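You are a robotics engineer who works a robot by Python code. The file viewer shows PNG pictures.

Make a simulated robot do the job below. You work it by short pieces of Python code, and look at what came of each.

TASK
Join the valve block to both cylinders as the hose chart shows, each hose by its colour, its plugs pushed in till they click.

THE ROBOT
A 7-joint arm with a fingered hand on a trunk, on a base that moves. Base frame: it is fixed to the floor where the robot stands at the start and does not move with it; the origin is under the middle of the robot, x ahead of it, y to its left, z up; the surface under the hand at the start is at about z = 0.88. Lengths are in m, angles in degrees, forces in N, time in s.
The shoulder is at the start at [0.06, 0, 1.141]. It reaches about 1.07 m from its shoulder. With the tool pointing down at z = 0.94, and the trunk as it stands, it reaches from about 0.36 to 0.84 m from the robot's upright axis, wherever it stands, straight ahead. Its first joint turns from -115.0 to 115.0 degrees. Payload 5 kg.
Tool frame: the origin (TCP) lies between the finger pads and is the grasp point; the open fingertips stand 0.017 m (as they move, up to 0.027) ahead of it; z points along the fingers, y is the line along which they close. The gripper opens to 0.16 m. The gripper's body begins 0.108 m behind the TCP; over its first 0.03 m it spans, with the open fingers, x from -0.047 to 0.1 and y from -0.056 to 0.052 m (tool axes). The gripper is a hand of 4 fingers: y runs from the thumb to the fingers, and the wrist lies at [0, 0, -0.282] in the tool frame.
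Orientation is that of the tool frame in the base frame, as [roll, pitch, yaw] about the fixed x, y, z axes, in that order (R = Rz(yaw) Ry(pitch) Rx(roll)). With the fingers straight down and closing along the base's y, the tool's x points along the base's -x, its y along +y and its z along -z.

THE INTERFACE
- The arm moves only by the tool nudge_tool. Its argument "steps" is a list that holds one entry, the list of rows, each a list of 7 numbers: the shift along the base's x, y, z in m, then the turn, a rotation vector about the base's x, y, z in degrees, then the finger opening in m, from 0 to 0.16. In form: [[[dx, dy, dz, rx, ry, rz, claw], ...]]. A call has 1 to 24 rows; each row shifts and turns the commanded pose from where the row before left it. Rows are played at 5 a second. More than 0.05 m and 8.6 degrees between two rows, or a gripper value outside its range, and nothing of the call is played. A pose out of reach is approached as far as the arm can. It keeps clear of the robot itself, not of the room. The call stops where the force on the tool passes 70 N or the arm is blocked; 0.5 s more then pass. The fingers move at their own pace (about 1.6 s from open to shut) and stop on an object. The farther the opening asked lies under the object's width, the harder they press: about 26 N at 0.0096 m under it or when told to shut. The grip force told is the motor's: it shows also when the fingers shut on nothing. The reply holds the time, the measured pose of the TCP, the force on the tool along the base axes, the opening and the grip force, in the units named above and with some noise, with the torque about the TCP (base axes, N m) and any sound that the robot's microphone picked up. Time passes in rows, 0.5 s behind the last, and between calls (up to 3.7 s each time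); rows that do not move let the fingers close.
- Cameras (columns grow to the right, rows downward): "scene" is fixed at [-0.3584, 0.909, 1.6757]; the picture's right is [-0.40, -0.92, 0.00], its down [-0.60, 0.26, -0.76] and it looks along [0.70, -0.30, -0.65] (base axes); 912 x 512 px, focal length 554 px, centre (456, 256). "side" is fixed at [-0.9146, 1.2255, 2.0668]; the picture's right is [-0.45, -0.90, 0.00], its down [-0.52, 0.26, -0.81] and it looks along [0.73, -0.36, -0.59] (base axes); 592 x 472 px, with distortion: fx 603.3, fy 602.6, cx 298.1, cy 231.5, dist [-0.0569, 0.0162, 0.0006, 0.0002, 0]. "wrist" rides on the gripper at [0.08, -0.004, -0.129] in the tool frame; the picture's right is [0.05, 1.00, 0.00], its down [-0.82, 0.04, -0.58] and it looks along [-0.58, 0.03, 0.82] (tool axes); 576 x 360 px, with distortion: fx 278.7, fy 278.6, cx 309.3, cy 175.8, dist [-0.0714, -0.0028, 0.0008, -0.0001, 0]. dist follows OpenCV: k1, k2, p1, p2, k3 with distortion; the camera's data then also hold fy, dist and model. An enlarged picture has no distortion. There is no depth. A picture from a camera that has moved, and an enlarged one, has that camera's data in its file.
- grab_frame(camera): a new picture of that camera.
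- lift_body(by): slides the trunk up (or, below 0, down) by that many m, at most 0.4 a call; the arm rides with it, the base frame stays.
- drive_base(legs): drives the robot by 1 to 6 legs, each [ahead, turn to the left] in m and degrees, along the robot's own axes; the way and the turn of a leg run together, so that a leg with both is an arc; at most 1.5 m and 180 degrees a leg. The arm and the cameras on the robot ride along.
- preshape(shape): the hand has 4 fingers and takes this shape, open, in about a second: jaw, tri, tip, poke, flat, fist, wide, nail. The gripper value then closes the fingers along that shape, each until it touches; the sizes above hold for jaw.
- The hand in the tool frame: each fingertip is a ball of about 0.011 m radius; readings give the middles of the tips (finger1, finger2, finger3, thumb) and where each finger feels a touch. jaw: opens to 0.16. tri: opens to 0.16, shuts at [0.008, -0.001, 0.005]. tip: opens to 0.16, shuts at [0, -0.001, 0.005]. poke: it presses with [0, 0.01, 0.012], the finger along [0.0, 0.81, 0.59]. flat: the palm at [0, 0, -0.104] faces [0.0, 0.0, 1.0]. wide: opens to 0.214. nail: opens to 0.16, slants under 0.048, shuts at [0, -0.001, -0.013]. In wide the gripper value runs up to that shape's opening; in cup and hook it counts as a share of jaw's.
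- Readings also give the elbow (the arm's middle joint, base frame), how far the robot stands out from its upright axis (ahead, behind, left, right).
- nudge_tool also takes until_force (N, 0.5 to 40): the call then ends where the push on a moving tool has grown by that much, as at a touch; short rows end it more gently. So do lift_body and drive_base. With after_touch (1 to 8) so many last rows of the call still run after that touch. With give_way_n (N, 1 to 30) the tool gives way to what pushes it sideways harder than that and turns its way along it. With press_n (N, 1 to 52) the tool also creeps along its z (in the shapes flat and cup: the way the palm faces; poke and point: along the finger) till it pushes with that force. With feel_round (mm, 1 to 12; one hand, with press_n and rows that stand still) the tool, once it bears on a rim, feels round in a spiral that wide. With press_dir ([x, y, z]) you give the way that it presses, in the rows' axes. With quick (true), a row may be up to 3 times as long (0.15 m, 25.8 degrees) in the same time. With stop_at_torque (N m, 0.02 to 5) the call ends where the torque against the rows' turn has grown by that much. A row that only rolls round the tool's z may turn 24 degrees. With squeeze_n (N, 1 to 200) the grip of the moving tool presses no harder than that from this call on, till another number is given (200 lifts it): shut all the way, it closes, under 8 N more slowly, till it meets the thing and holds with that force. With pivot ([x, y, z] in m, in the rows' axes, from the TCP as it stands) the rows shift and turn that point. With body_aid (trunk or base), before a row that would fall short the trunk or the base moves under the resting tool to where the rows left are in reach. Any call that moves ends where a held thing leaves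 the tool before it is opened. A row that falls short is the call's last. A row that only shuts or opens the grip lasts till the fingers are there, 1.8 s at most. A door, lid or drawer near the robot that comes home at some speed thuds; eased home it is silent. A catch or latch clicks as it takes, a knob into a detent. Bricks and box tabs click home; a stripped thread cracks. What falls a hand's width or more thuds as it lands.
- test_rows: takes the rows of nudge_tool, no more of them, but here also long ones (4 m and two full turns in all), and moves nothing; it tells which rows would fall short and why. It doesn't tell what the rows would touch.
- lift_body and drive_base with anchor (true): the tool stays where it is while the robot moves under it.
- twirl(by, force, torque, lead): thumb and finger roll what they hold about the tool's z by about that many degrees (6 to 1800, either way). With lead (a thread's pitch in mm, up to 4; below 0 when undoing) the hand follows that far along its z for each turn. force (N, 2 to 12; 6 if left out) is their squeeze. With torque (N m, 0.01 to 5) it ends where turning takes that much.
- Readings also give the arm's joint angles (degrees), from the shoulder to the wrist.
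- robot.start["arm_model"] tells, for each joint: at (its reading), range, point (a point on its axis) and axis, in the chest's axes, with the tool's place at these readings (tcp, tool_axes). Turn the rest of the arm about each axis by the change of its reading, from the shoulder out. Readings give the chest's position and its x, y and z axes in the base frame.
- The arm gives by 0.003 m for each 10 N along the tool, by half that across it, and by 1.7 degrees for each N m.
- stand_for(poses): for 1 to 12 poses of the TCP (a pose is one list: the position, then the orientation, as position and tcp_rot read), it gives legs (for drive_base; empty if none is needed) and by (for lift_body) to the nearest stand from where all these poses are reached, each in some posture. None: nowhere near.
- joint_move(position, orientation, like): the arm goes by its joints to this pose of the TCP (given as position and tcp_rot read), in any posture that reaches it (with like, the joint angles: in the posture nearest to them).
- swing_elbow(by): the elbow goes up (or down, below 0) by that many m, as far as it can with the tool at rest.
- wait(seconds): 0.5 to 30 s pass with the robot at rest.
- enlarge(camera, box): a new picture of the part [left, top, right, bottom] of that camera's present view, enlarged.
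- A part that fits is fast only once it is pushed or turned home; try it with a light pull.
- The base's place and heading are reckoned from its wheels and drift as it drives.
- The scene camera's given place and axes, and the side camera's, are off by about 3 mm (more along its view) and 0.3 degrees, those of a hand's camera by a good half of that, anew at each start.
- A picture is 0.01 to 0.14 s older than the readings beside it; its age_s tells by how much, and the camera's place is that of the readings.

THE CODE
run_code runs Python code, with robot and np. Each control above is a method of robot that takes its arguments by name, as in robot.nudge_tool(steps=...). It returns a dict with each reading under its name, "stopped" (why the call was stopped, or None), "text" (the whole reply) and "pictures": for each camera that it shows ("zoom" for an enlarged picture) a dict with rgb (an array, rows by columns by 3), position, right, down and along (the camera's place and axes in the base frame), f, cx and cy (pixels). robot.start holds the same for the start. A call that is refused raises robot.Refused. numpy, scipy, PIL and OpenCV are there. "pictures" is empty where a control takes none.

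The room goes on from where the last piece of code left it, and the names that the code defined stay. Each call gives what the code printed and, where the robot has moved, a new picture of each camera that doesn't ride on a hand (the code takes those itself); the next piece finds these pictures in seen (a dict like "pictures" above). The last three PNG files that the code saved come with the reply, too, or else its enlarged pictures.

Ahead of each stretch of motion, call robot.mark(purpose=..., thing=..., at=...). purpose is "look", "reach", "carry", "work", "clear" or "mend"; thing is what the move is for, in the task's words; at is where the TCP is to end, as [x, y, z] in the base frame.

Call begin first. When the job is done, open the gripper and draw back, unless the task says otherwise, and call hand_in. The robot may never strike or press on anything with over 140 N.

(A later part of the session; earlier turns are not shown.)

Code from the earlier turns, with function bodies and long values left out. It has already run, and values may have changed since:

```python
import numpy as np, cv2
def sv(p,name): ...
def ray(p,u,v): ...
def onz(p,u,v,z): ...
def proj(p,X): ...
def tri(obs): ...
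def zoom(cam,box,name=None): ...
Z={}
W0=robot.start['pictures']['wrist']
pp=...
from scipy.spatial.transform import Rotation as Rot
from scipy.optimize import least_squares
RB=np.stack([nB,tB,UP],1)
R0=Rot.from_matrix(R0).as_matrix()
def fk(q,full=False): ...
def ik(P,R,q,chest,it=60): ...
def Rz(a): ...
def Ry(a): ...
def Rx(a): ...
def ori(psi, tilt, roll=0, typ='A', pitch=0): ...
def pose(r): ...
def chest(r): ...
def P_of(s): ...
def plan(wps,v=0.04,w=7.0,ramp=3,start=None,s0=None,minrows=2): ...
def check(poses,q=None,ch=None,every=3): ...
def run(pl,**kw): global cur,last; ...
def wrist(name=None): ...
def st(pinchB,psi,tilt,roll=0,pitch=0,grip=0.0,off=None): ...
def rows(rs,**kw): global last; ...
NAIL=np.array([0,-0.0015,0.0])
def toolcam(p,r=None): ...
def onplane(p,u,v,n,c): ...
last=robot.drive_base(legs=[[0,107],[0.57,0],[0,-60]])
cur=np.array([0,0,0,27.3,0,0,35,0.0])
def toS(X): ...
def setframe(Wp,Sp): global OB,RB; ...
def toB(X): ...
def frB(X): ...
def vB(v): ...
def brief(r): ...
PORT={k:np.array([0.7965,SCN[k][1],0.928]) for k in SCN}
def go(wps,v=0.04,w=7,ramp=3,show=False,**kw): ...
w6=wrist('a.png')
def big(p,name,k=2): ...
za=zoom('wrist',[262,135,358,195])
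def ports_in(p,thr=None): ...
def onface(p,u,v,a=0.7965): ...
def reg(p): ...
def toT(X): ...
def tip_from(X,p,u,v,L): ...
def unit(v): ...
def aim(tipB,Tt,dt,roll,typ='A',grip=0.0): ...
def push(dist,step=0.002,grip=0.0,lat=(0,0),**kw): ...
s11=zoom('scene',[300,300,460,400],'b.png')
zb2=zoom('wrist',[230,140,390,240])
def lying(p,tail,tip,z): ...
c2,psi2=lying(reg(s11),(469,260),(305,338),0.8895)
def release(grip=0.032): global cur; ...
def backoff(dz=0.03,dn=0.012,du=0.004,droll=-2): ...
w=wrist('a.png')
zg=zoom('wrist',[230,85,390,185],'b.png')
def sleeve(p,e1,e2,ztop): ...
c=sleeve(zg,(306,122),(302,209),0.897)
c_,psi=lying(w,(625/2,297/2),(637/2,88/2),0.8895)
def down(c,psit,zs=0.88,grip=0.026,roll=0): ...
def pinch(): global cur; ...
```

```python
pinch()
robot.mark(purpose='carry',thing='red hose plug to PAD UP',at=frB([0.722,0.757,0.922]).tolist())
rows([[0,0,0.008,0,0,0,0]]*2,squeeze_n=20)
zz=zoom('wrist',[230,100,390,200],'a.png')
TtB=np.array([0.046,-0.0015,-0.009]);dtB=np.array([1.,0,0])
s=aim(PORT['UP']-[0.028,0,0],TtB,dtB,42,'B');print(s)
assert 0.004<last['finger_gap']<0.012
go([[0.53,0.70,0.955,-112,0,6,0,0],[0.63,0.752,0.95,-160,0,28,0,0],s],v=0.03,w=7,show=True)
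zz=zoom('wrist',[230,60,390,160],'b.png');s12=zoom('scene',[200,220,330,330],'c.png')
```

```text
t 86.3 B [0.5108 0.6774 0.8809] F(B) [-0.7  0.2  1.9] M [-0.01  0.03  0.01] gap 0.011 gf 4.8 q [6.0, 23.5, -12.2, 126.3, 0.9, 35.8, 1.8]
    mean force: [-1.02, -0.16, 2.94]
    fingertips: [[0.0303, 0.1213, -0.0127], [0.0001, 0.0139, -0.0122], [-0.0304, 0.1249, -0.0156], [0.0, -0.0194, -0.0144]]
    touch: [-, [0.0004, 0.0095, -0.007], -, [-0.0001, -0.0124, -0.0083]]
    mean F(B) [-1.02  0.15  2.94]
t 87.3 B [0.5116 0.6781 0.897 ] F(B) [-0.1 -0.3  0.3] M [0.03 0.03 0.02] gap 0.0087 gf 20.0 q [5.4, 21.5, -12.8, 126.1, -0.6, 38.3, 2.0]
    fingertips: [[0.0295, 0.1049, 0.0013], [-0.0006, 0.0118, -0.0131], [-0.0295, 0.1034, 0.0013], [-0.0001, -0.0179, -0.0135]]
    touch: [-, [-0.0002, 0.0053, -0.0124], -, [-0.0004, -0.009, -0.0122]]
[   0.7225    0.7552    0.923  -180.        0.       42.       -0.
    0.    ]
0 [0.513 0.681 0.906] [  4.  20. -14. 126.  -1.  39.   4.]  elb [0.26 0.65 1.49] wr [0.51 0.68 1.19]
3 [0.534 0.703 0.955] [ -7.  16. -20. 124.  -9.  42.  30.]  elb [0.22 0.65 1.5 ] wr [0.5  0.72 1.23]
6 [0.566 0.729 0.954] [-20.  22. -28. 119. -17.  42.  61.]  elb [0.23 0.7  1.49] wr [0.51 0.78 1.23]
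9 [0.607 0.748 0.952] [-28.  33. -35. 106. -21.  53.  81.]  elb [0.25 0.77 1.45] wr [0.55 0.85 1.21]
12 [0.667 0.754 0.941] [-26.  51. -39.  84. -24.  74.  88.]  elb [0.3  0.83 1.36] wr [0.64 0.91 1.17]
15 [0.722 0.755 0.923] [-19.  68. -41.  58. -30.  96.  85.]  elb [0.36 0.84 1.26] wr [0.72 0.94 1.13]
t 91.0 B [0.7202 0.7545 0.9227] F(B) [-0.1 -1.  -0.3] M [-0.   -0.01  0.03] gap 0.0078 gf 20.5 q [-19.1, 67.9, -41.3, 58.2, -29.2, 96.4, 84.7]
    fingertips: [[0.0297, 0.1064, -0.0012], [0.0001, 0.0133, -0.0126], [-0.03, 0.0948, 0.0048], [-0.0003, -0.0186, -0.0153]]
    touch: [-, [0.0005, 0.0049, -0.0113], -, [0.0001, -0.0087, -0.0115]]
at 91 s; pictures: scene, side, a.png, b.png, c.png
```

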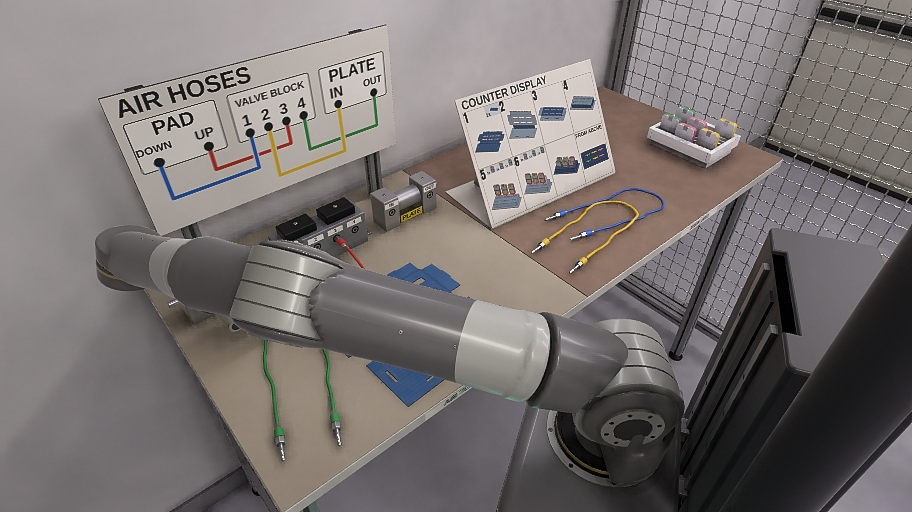

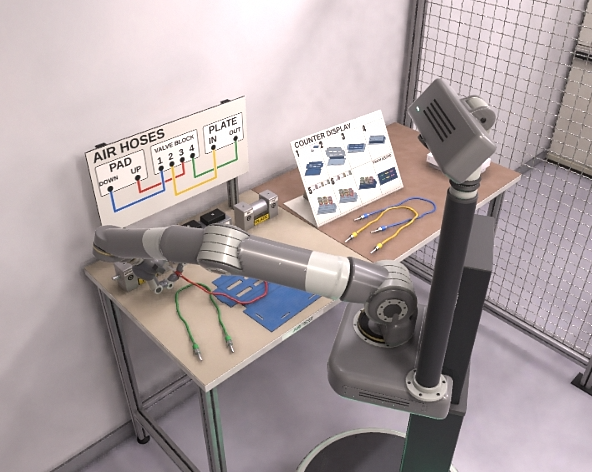

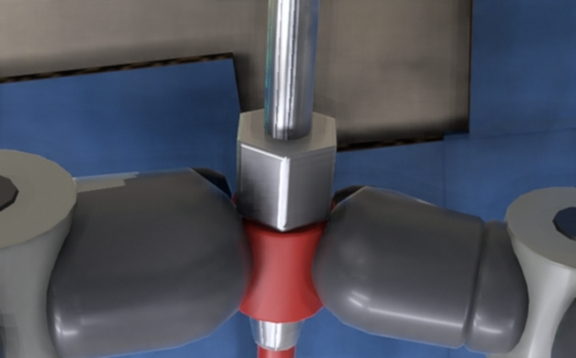

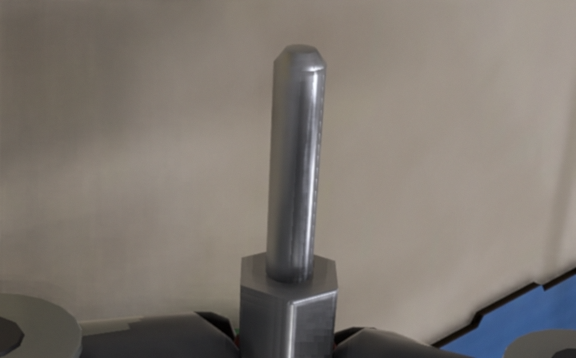

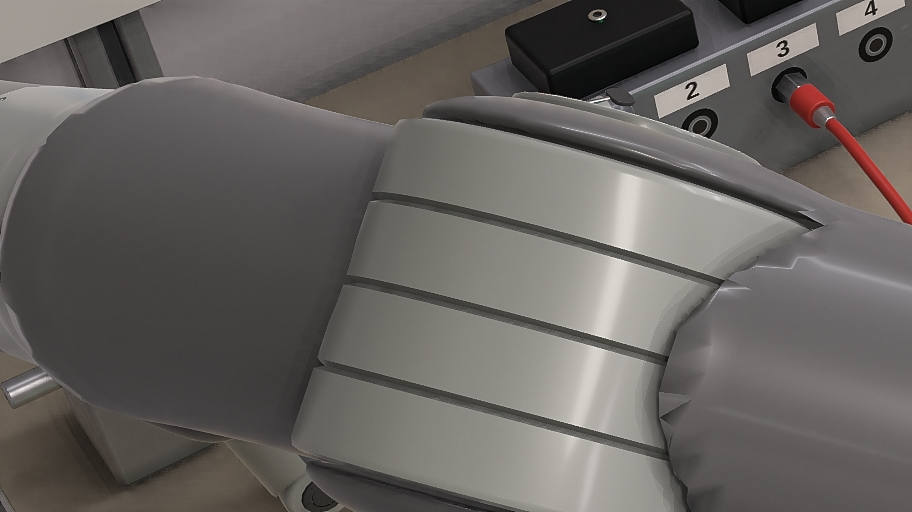

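```python
def plugzoom(box=None):
    """tall picture of the held plug, stitched from 5x zooms; returns camera dict"""
    x0,y0,y1=box
    parts=[];ps=[]
    for y in range(y0,y1,70):
        p=zoom('wrist',[x0,y,x0+112,y+70]);parts.append(p['rgb']);ps.append(p)
    q=dict(ps[0]);H=int(round(ps[0]['cy']-ps[-1]['cy']))+360
    im=np.zeros((H,576,3),np.uint8)
    for p in ps:
        Mx=np.array([[1,0,ps[0]['cx']-p['cx']],[0,1,ps[0]['cy']-p['cy']]],float)
        wv=cv2.warpAffine(p['rgb'],Mx,(576,H));m=cv2.warpAffine(np.ones((360,576),np.uint8),Mx,(576,H),flags=cv2.INTER_NEAREST)>0
        m=cv2.erode(m.astype(np.uint8),np.ones((3,3),np.uint8))>0;im[m]=wv[m]
    q['rgb']=im;print([round(p['f']) for p in ps],H);return q
def pz(typ):
    box=[240,62,390,212] if typ=='B' else [240,125,390,275]
    return zoom('wrist',box)
p1=zoom('wrist',[208,66,416,196]);print(p1['f'],p1['rgb'].shape);big(p1,'a.png')
s13=zoom('side',[125,240,205,305],'b.png')
rs=[[float(x) for x in np.r_[RB@np.array([0.01,0,0]),0,0,0,0]]]*7
print(robot.test_rows(steps=[rs])['text'])
P,R=pose(last);check([(P+RB[:,0]*x,R) for x in(0.02,0.04,0.058,0.064)],every=1);
```

```text
751.0 (358, 576, 3)
every row is in reach
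fingertips at the last pose, as now bent (base frame): [[0.579, 0.883, 0.995], [0.527, 0.948, 0.941], [0.52, 0.87, 0.983], [0.519, 0.971, 0.921]]
0 [0.74  0.755 0.923] [-16.  71. -41.  51. -30. 100.  82.]  elb [0.38 0.83 1.24] wr [0.74 0.94 1.13]
1 [0.76  0.755 0.923] [-13.  74. -41.  43. -32. 105.  79.]  elb [0.4  0.82 1.22] wr [0.76 0.94 1.13]
2 [0.778 0.755 0.923] [ -9.  78. -42.  33. -34. 112.  75.]  elb [0.41 0.8  1.19] wr [0.78 0.94 1.13]
3 [0.784 0.755 0.923] [ -7.  80. -42.  28. -35. 115.  73.]  elb [0.42 0.79 1.18] wr [0.78 0.94 1.13]
at 91 s; pictures: scene, side, a.png, b.png
```

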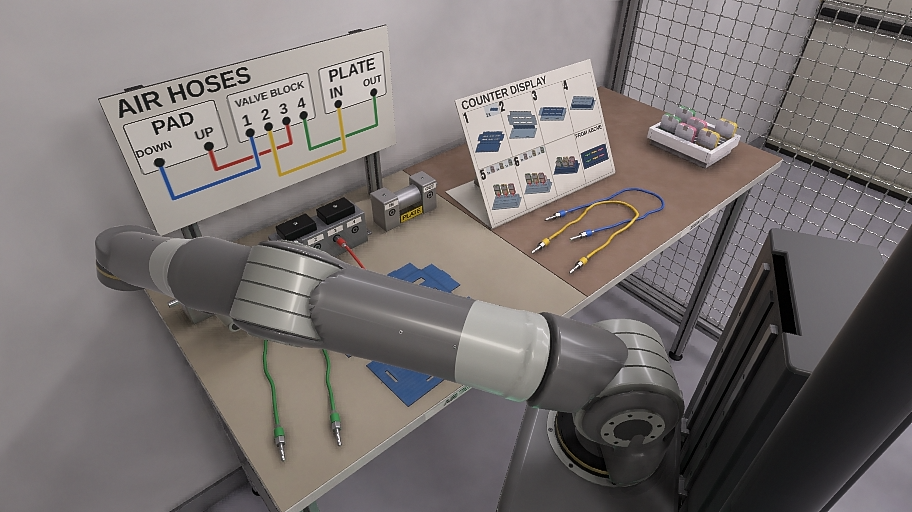

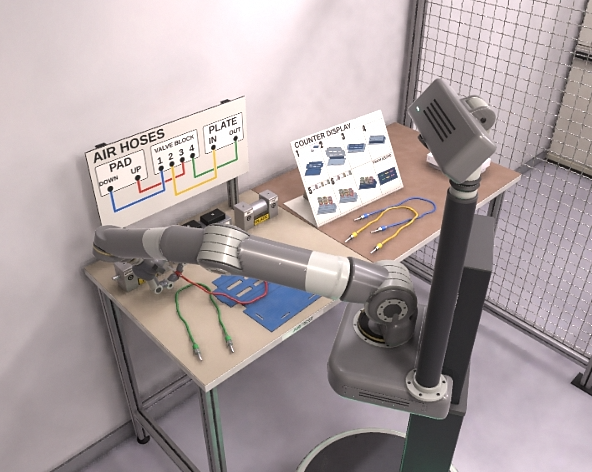

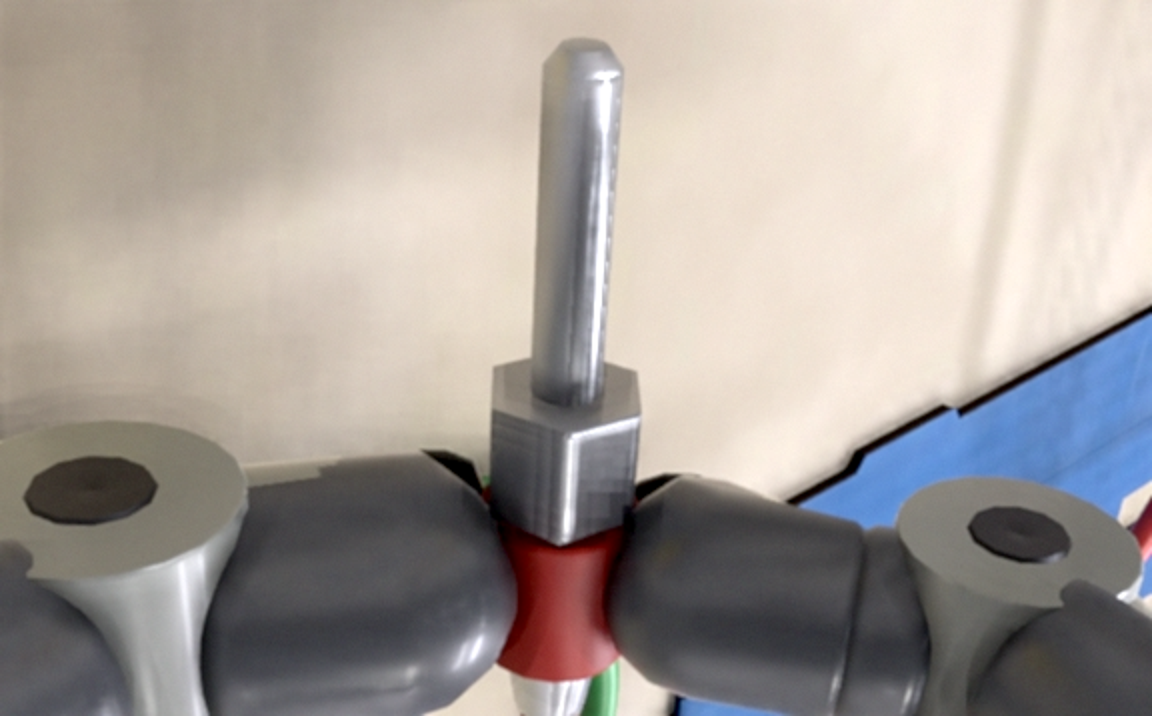

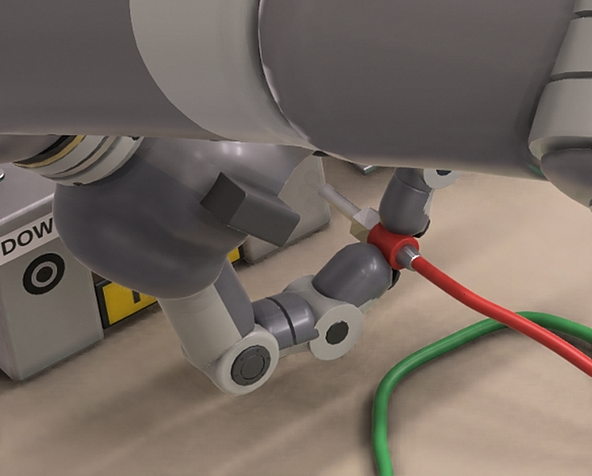

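```python
def corr(p,x):
    q=reg(p);M=Rot.from_rotvec(x[:3]).as_matrix()
    for k in('right','down','along'):q[k]=M@q[k]
    q['position']=q['position']+x[3:6];return q
def fitcam(i):
    def f(x):
        e=[proj(corr(Z[o[i][0]],x),frB(PORT[k]))-np.array(o[i][1:]) for k,o in pp.items()]
        return np.r_[np.ravel(e),x[:3]/0.005,x[3:]/0.004]
    r=least_squares(f,np.zeros(6));print(r.x,np.abs(r.fun[:16]).max());return r.x
XS=fitcam(0);XD=fitcam(1)
def rs_(p):return corr(p,XS)
def rd_(p):return corr(p,XD)
s14=zoom('side',[160,258,192,284]);big(s14,'a.png')
p2=zoom('wrist',[250,135,370,210]);big(p2,'b.png')
```

```text
[-0.0011 -0.      0.0015  0.0004 -0.0009 -0.0003] 0.2873441210272176
[-0.0014 -0.0003  0.0024  0.0004 -0.0002 -0.0003] 0.5279002839411646
at 91 s; pictures: a.png, b.png
```

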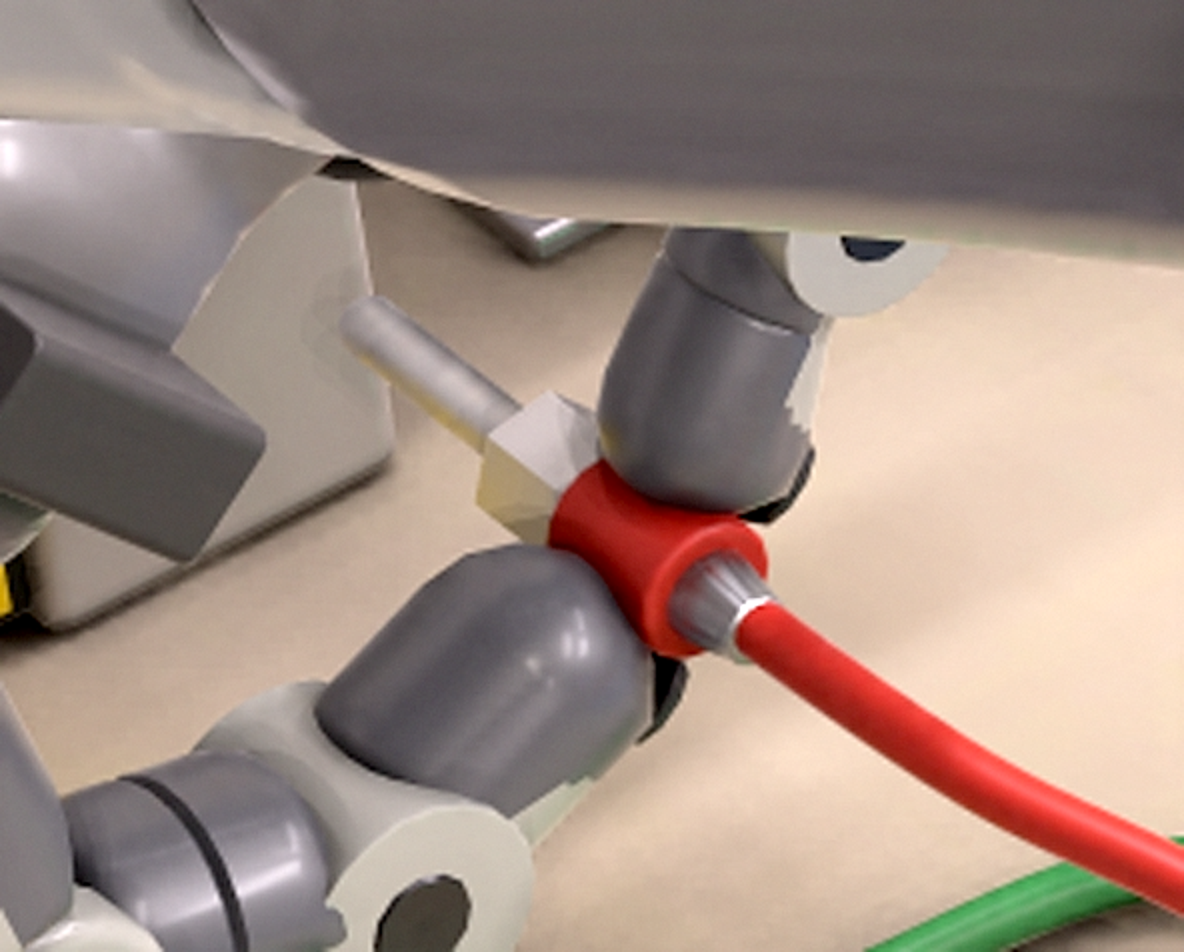

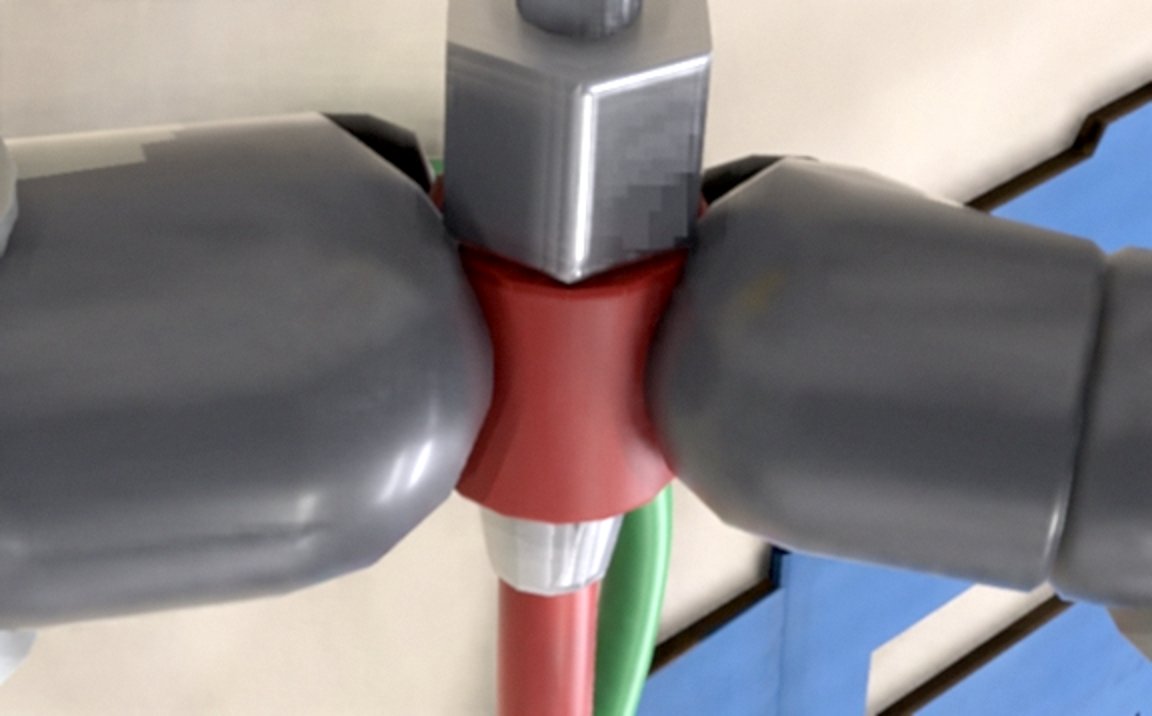

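```python
T,e=tri([(p1,583/2,68/2),(rd_(s14),367/2,323/2)]);print('tip',toT(T),toB(T),e)
X,e=tri([(p2,548/2,560/2),(rd_(s14),760/2,630/2)]);print('tail',toT(X),toB(X),e,np.linalg.norm(T-X))
print('dir',unit(toT(T)-toT(X)))
Xd,e=tri([(p1,91/2,490/2),(rd_(s14),422/2,922/2)]);print('(opposite faces of knuckle)',e)
for zt in(-0.011,-0.0096,-0.008):
    Xt=onplane(toolcam(p2),548/2,560/2,[0,0,1],zt);o,d=ray(toolcam(p1),583/2,68/2);m=o-Xt;bq=m@d;L=0.064;q_=np.sqrt(bq*bq-(m@m-L*L));print(Xt,o+(-bq+q_)*d,o+(-bq-q_)*d)
print('hex front on z=-0.0096',onplane(toolcam(p1),567/2,388/2,[0,0,1],-0.0096))
```

```text
tip [ 0.0463 -0.0008 -0.0071] [0.7665 0.7598 0.9275] [0.00047684534553839926, 0.0004768453455383648]
tail [-0.0184 -0.0001 -0.0058] [0.7018 0.7585 0.9269] [2.2777162695779736e-06, 2.2777162695311784e-06] 0.06469923470421321
dir [ 0.9997 -0.0107 -0.0205]
(opposite faces of knuckle) [0.0010240173703996687, 0.001024017370399589]
[-0.0142 -0.0003 -0.011 ] [0.0366 0.0007 0.0279] [ 0.0494 -0.0007 -0.0181]
[-0.0153 -0.0002 -0.0096] [0.0366 0.0007 0.0277] [ 0.0485 -0.0006 -0.0147]
[-0.0166 -0.0002 -0.008 ] [0.0368 0.0007 0.0273] [ 0.0473 -0.0004 -0.0106]
hex front on z=-0.0096 [ 0.0199 -0.0002 -0.0096]
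at 91 s; pictures: none, as the robot has not moved
```

```python
P,R=pose(last)
tc=toolcam(p1)
kT=onplane(tc,91/2,490/2,[1,0,0],0.0146);kF=onplane(tc,1019/2,534/2,[1,0,0],0.0131);print(kT,kF)
cam=rd_(s13)
for n,k,uv in [('thumb DIP',kT,(337,333)),('finger DIP',kF,(441,168))]:
    Xw=P+R@(k*[-1,1,1]);o,d=ray(cam,*uv);Xr=o+d*((Xw-o)@d);print(n,proj(cam,Xw),uv,'obs-pred B',vB(Xr-Xw),'tool',R.T@(Xr-Xw))
cam=rd_(s14)
for n,k,uv in [('thumb DIP',kT,(422/2,922/2))]:
    Xw=P+R@(k*[-1,1,1]);o,d=ray(cam,*uv);Xr=o+d*((Xw-o)@d);print(n,proj(cam,Xw),uv,'obs-pred B',vB(Xr-Xw),'tool',R.T@(Xr-Xw))
print('side view dir in tool',R.T@ray(cam,296,238)[1])
print('DOWN port now',proj(rd_(s13),frB(PORT['DOWN'])))
print(toolcam(p1)['position'],toolcam(p1)['along'],toolcam(p1)['right'])
r=robot.grab_frame(camera='wrist');print(r['text'])
for t in last['fingertips'][1::2]: print(proj(tc,np.array(t))*2)
```

```text
[ 0.0146 -0.039  -0.0212] [ 0.0131  0.0385 -0.0196]
thumb DIP [333.6112 329.5195] (337, 333) obs-pred B [-0.0014 -0.0005 -0.0012] tool [-0.0014 -0.0005  0.0012]
finger DIP [440.3923 166.1014] (441, 168) obs-pred B [-0.0005  0.0002 -0.0006] tool [-0.0005 -0.0005  0.0004]
thumb DIP [203.6172 455.5012] (211.0, 461.0) obs-pred B [-0.0013 -0.0006 -0.001 ] tool [-0.0013 -0.0002  0.0012]
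side view dir in tool [ 0.6864 -0.1407  0.7135]
DOWN port now [ 43.6707 273.6144]
[ 0.0798 -0.0039 -0.1269] [-0.578   0.0294  0.8154] [ 0.0497  0.9988 -0.0008]
taken
[701.131  600.0312]
[354.3295 606.6227]
at 91 s; pictures: none, as the robot has not moved
```

```python
r=robot.grab_frame(camera='wrist');print(r.keys())
C=np.array([robot.grab_frame(camera='wrist')['pictures']['wrist']['position'] for _ in range(6)]);print(C,p1['position'],p2['position'])
print('pose+cam',P+R@np.array([0.08,-0.004,-0.129]))
print(toolcam(w6,{'position':frB([0.7219,0.5785,0.9239]),'tcp_rot':[0,0,0]})['position']*0, w6['position'],za['position'])
```

```text
dict_keys(['stopped', 'text', 'taken', 'pictures'])
[[0.5074 1.035  1.0146]
 [0.5074 1.035  1.0146]
 [0.5074 1.035  1.0146]
 [0.5074 1.035  1.0146]
 [0.5074 1.035  1.0146]
 [0.5074 1.035  1.0146]] [0.5074 1.035  1.0146] [0.5074 1.035  1.0146]
pose+cam [0.5072 1.0365 1.016 ]
[-0. -0.  0.] [0.4626 0.6466 1.0135] [0.4627 0.6466 1.0134]
at 91 s; pictures: none, as the robot has not moved
```

```python
CC=Rot.from_matrix(R0.T@np.stack([W0['right'],W0['down'],W0['along']],1)).as_matrix();CP=np.array([0.08,-0.004,-0.129])
def campose(p):
    R=Rot.from_matrix(np.stack([p['right'],p['down'],p['along']],1)@CC.T).as_matrix();return p['position']-R@CP,R
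_pose0=pose;_cache={}
def pose(r):
    if r is last:
        if _cache.get('r') is not r:
            _cache['r']=r;_cache['p']=campose(robot.grab_frame(camera='wrist')['pictures']['wrist'])
        return _cache['p'][0].copy(),_cache['p'][1].copy()
    return _pose0(r)
def toolcam(p):
    P,R=campose(p);q=dict(p);q['position']=R.T@(p['position']-P)
    for k in('right','down','along'):q[k]=R.T@p[k]
    return q
print(toT(T),toT(X))
Tt=toT(T);dt=unit(toT(T)-toT(X));print(dt)
s=aim(PORT['UP']-[0.005,0,0],Tt,dt,42,'B');print(s)
robot.mark(purpose='work',thing='red hose plug into PAD UP',at=frB(s[:3]+[0.033,0,0]).tolist())
go([s],v=0.01,w=2.5,ramp=2)
P,R=pose(last);print('tip',toB(P+R@Tt),vB(R@dt),PORT['UP'])
p1=zoom('wrist',[208,20,416,150]);big(p1,'a.png');s14=zoom('side',[140,245,200,293]);big(s14,'b.png')
```

```text
[ 0.0467 -0.0009 -0.0091] [-0.0179 -0.0002 -0.0077]
[ 0.9997 -0.0123 -0.0224]
[   0.7446    0.7567    0.9229 -181.3827    0.       42.0058    0.4792
    0.    ]
t 92.2 B [0.7477 0.7571 0.9222] F(B) [-0.1  0.1 -0.5] M [0.05 0.02 0.04] gap 0.0078 gf 19.6 q [-14.3, 73.1, -41.7, 45.6, -31.7, 105.5, 79.9]
    fingertips: [[0.0296, 0.1075, -0.0005], [0.0001, 0.0133, -0.0126], [-0.03, 0.0948, 0.0048], [-0.0003, -0.0186, -0.0153]]
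    touch: [-, [-0.0004, 0.0051, -0.0106], -, [-0.0001, -0.0092, -0.0125]]
tip [0.7946 0.7629 0.9281] [1.     0.0015 0.0041] [0.7965 0.7624 0.9287]
at 92 s; pictures: scene, side, a.png, b.png
```

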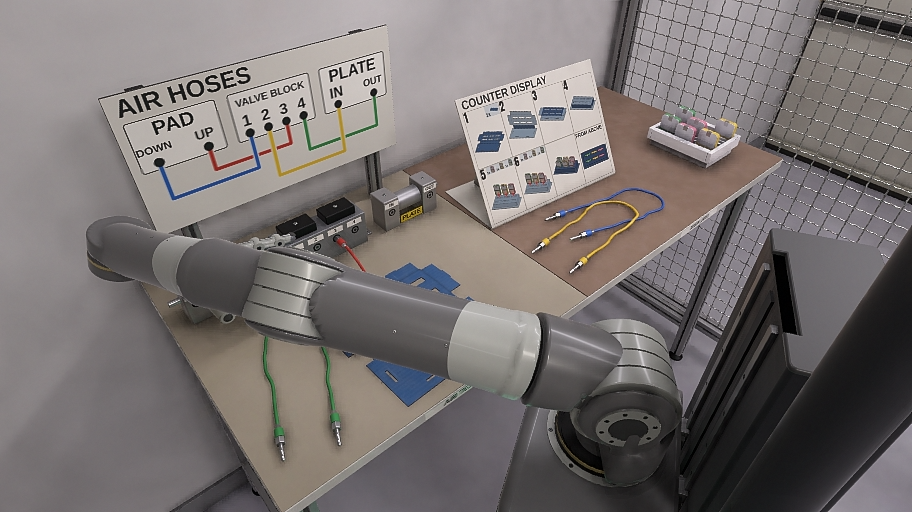

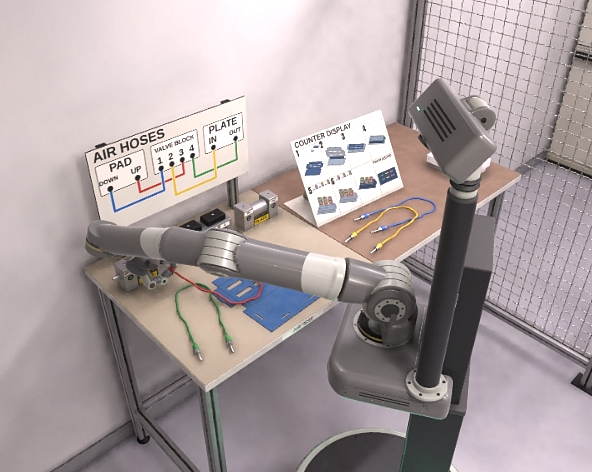

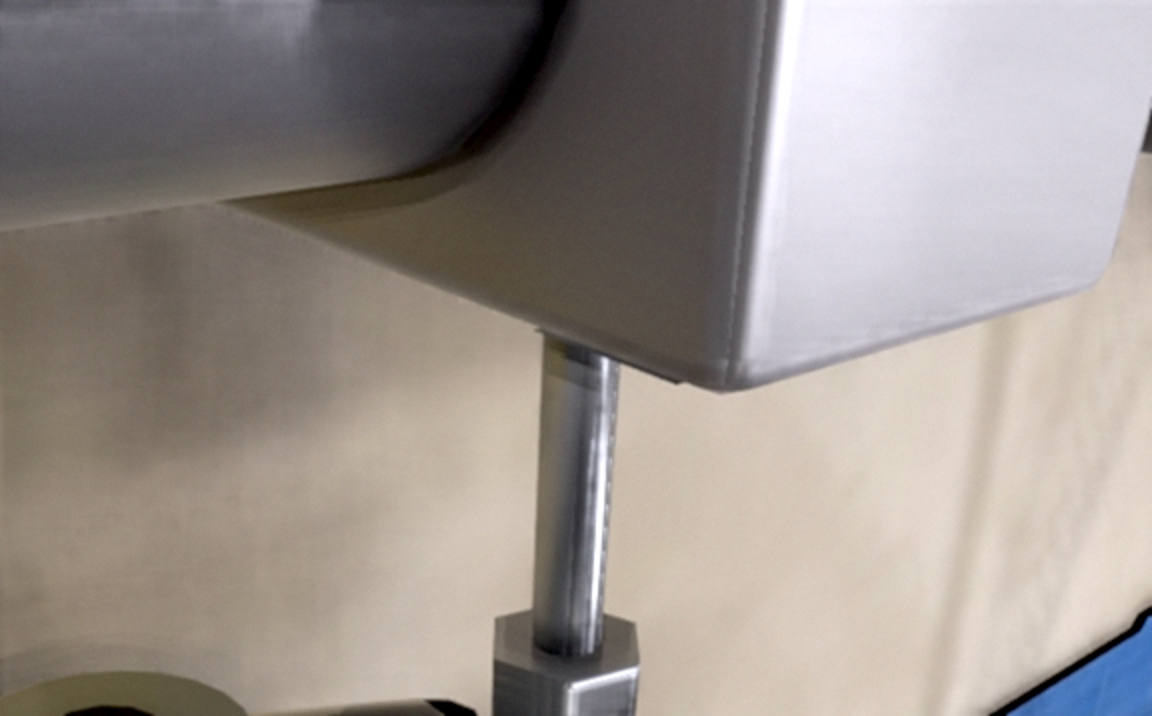

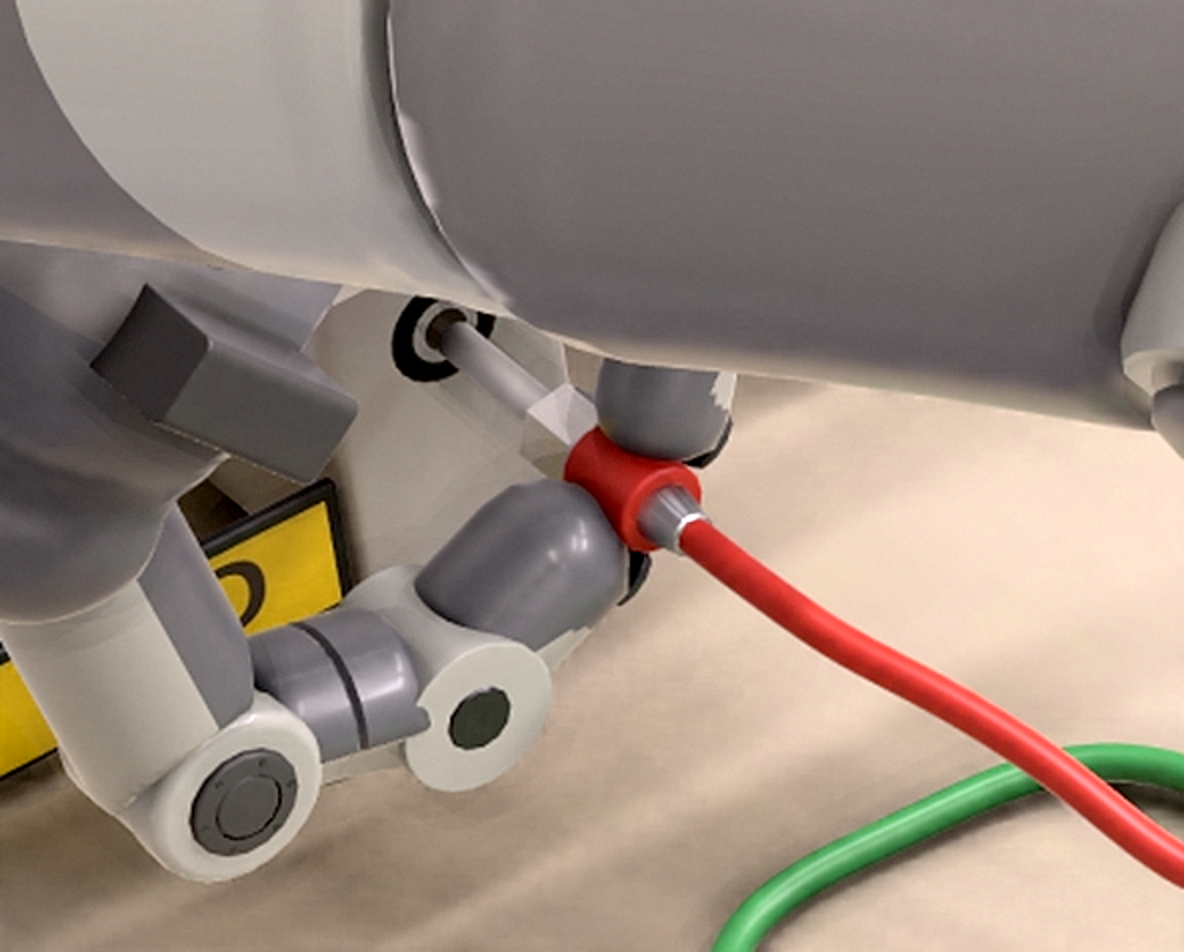

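```python
push(0.035,lat=(-0.0004,0.0004),until_force=19)
s14=zoom('side',[135,240,195,288]);big(s14,'a.png')
```

```text
t 96.2 B [0.7822 0.7585 0.9239] F(B) [-8.  -1.9  0.3] M [ 0.03 -0.13  0.07] gap 0.0062 gf 20.2 q [-5.7, 82.5, -43.5, 22.2, -36.9, 121.2, 70.4]
    fingertips: [[0.0296, 0.1075, -0.0005], [0.0008, 0.0131, -0.0125], [-0.03, 0.0948, 0.0048], [-0.0008, -0.0173, -0.0153]]
    touch: [-, [0.0002, 0.0056, -0.0098], -, [-0.0006, -0.0078, -0.0103]]
    tip [0.8291 0.7642 0.9298]
at 96 s; pictures: scene, side, a.png
```

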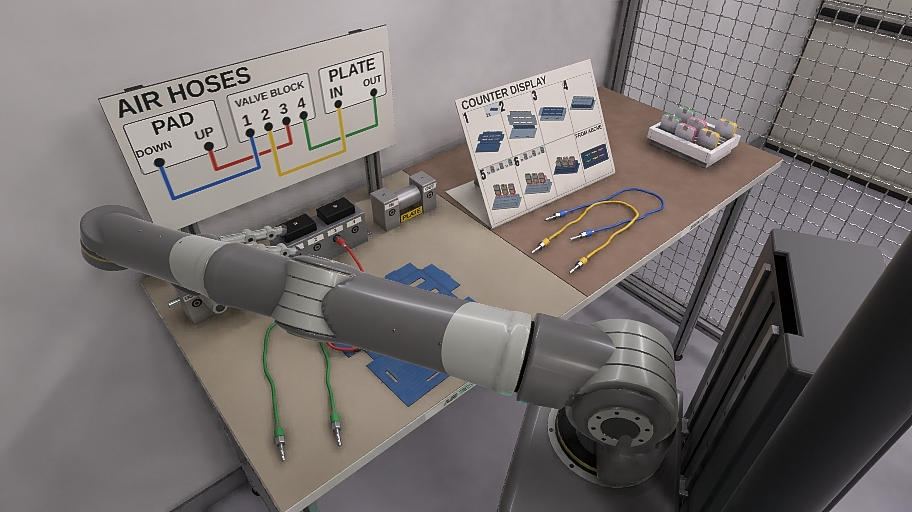

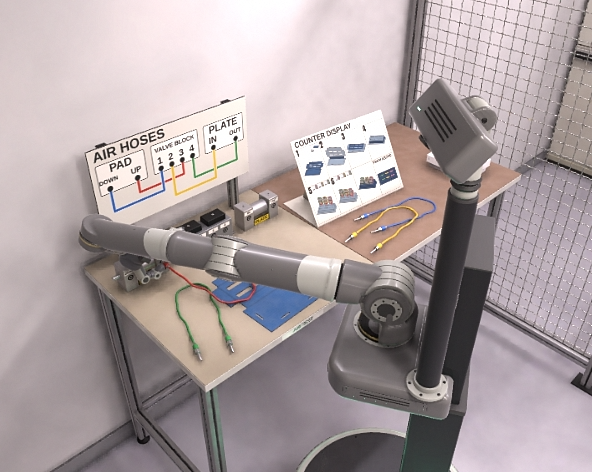

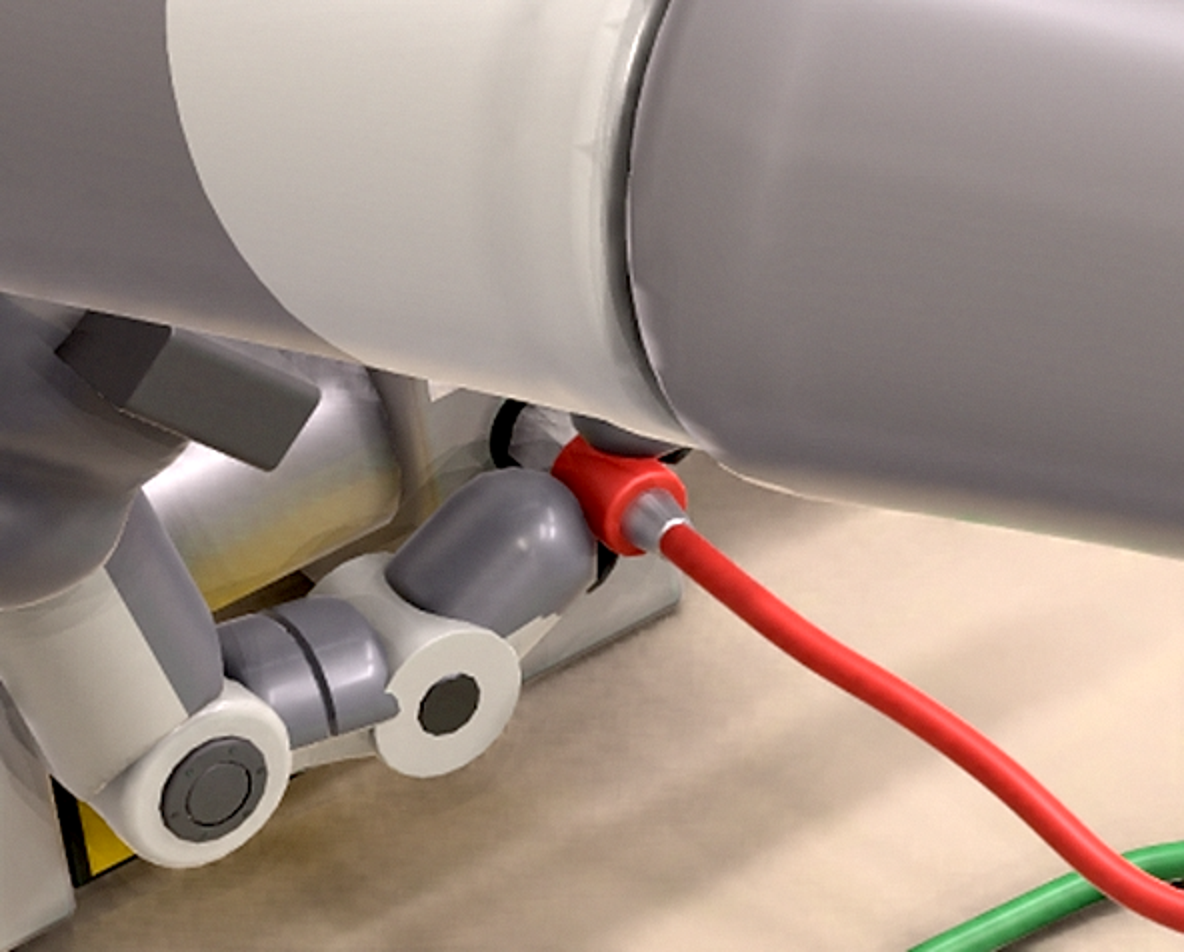

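```python
print(toB(_pose0(last)[0]),toB(pose(last)[0]),toB(campose(wrist())[0]))
p2=zoom('wrist',[250,135,370,210]);big(p2,'a.png')
s15=zoom('side',[152,255,177,275]);big(s15,'b.png')
print(last['text'])
```

```text
[0.782  0.7588 0.9232] [0.7822 0.7585 0.9239] [0.7822 0.7585 0.9239]
clock: 96.2
position: [0.5152, 0.9502, 0.9232]
tcp_rot: [137.8, 0.2, 16.2]
ft_force: [-7.1, -4.2, 0.3]
moment: [0.07, -0.11, 0.07]
finger_gap: 0.0062
finger_force: 20.2
shape: nail
fingertips: [[0.0296, 0.1075, -0.0005], [0.0008, 0.0131, -0.0125], [-0.03, 0.0948, 0.0048], [-0.0008, -0.0173, -0.0153]]
touch: [-, [0.0002, 0.0056, -0.0098], -, [-0.0006, -0.0078, -0.0103]]
joint angles: [-5.7, 82.5, -43.5, 22.2, -36.9, 121.2, 70.4]
elbow: [0.1702, 0.867, 1.1655]
joints allow a turn about the tool's z of: [110.0, -240.0]
trunk travel left (down, up): [-0.75, 0.24]
robot x, y, heading: [-0.1256, 0.5341, 47.6]
stands out: [0.91, 0.302, 0.345, 0.345]
chest position: [-0.1226, 0.5292, 1.1406]
chest axes: [[0.6749, 0.7379, 0.0006], [-0.7379, 0.6749, -0.0003], [-0.0006, -0.0002, 1.0]]
at 96 s; pictures: a.png, b.png
```

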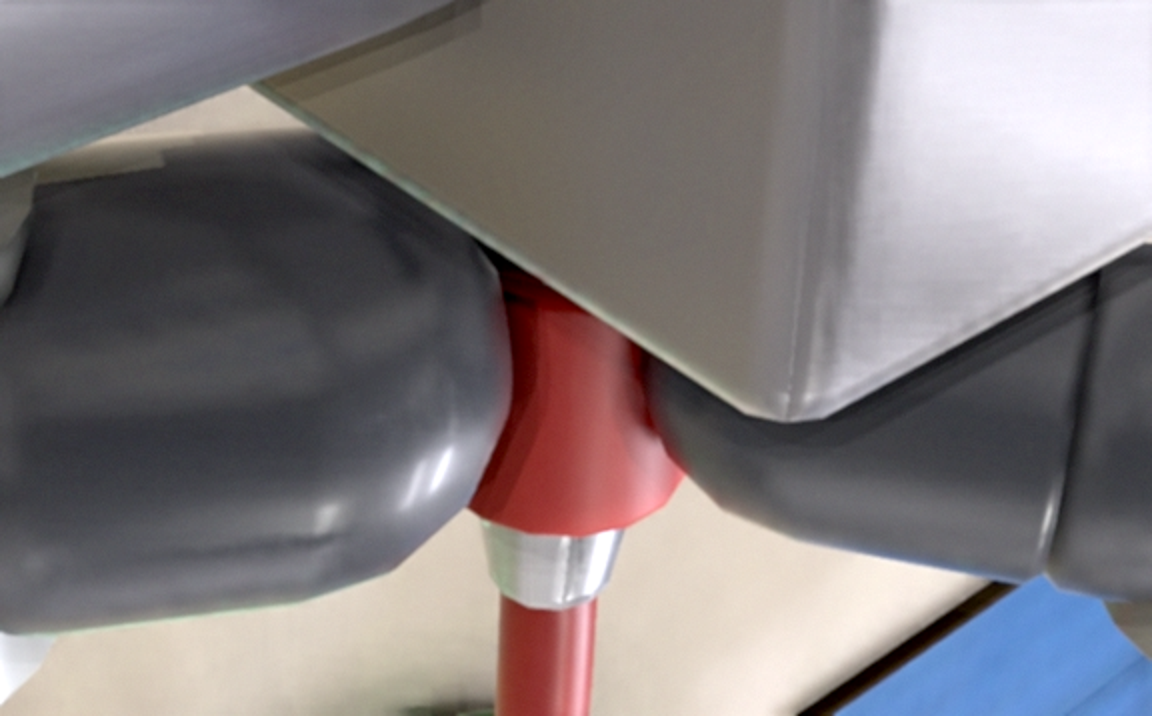

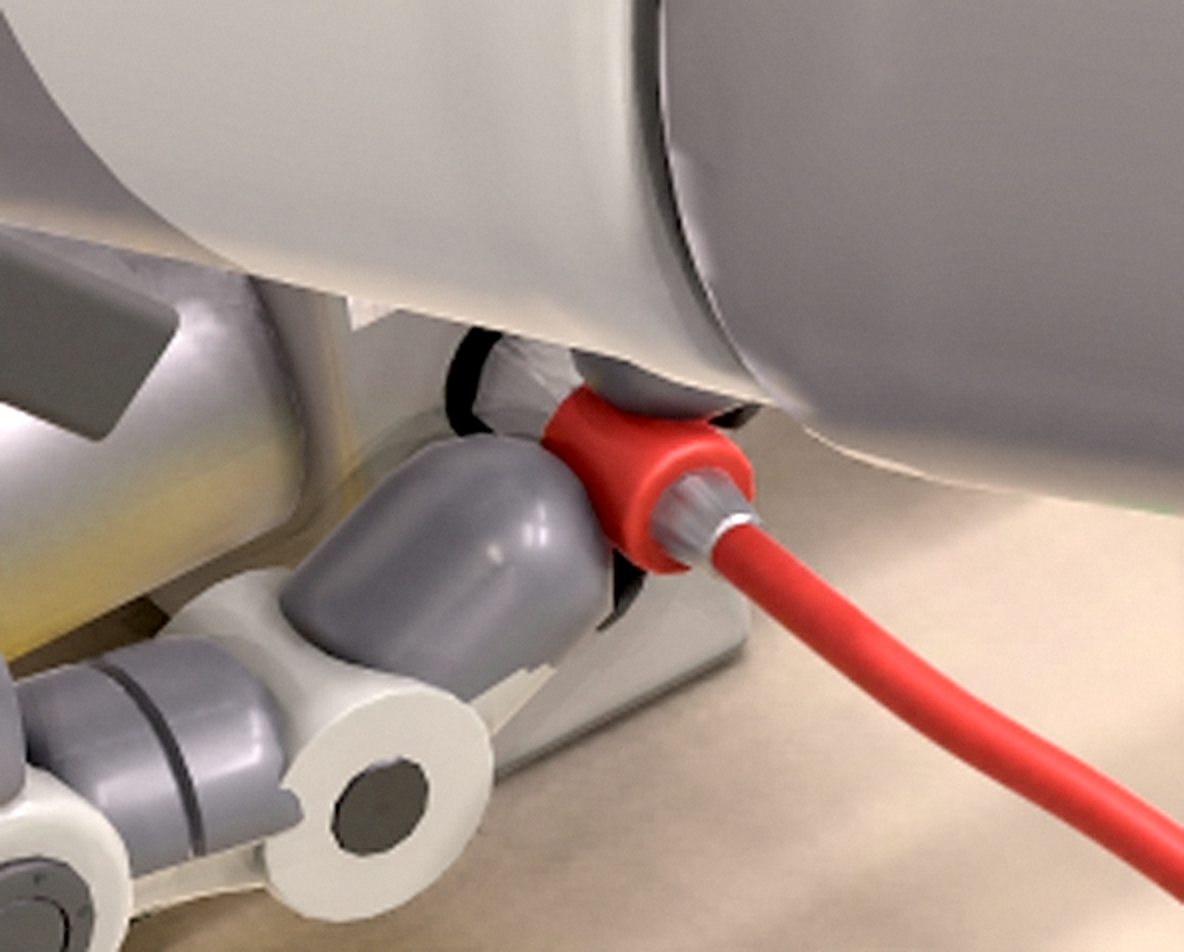

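```python
def along_port(cam,u,v,k):
    o,d=ray(cam,u,v);p0=frB(PORT[k]);n=RB[:,0];A_=np.stack([d,-n],1);x=np.linalg.lstsq(A_,p0-o,rcond=None)[0];return x[1],np.linalg.norm(o+d*x[0]-p0-n*x[1])
print('tail from face',along_port(rd_(s15),735/2,540/2,'UP'))
push(0.004,step=0.001,until_force=11)
s15=zoom('side',[152,255,177,275]);big(s15,'b.png')
```

```text
tail from face (np.float64(-0.03658104387240829), np.float64(0.00044273151094867505))
t 97.6 B [0.7848 0.7599 0.9227] F(B) [-20.7  -5.9   4.1] M [ 0.09 -0.25  0.36] gap 0.0043 gf 19.8 q [-2.1, 86.6, -44.7, 11.3, -40.4, 129.4, 65.5]
    fingertips: [[0.0296, 0.1075, -0.0005], [0.0003, 0.0136, -0.0112], [-0.03, 0.0948, 0.0048], [-0.0005, -0.0159, -0.0147]]
    touch: [-, [0.0002, 0.0068, -0.0075], -, [-0.001, -0.0066, -0.0062]]
    heard: snap
    stopped in row 4: the force on the tool changed by as much as was asked; the commanded pose now lies on the row's line, as far along as the tool got
    tip [0.8317 0.7659 0.9288]
at 98 s; pictures: scene, side, b.png
```

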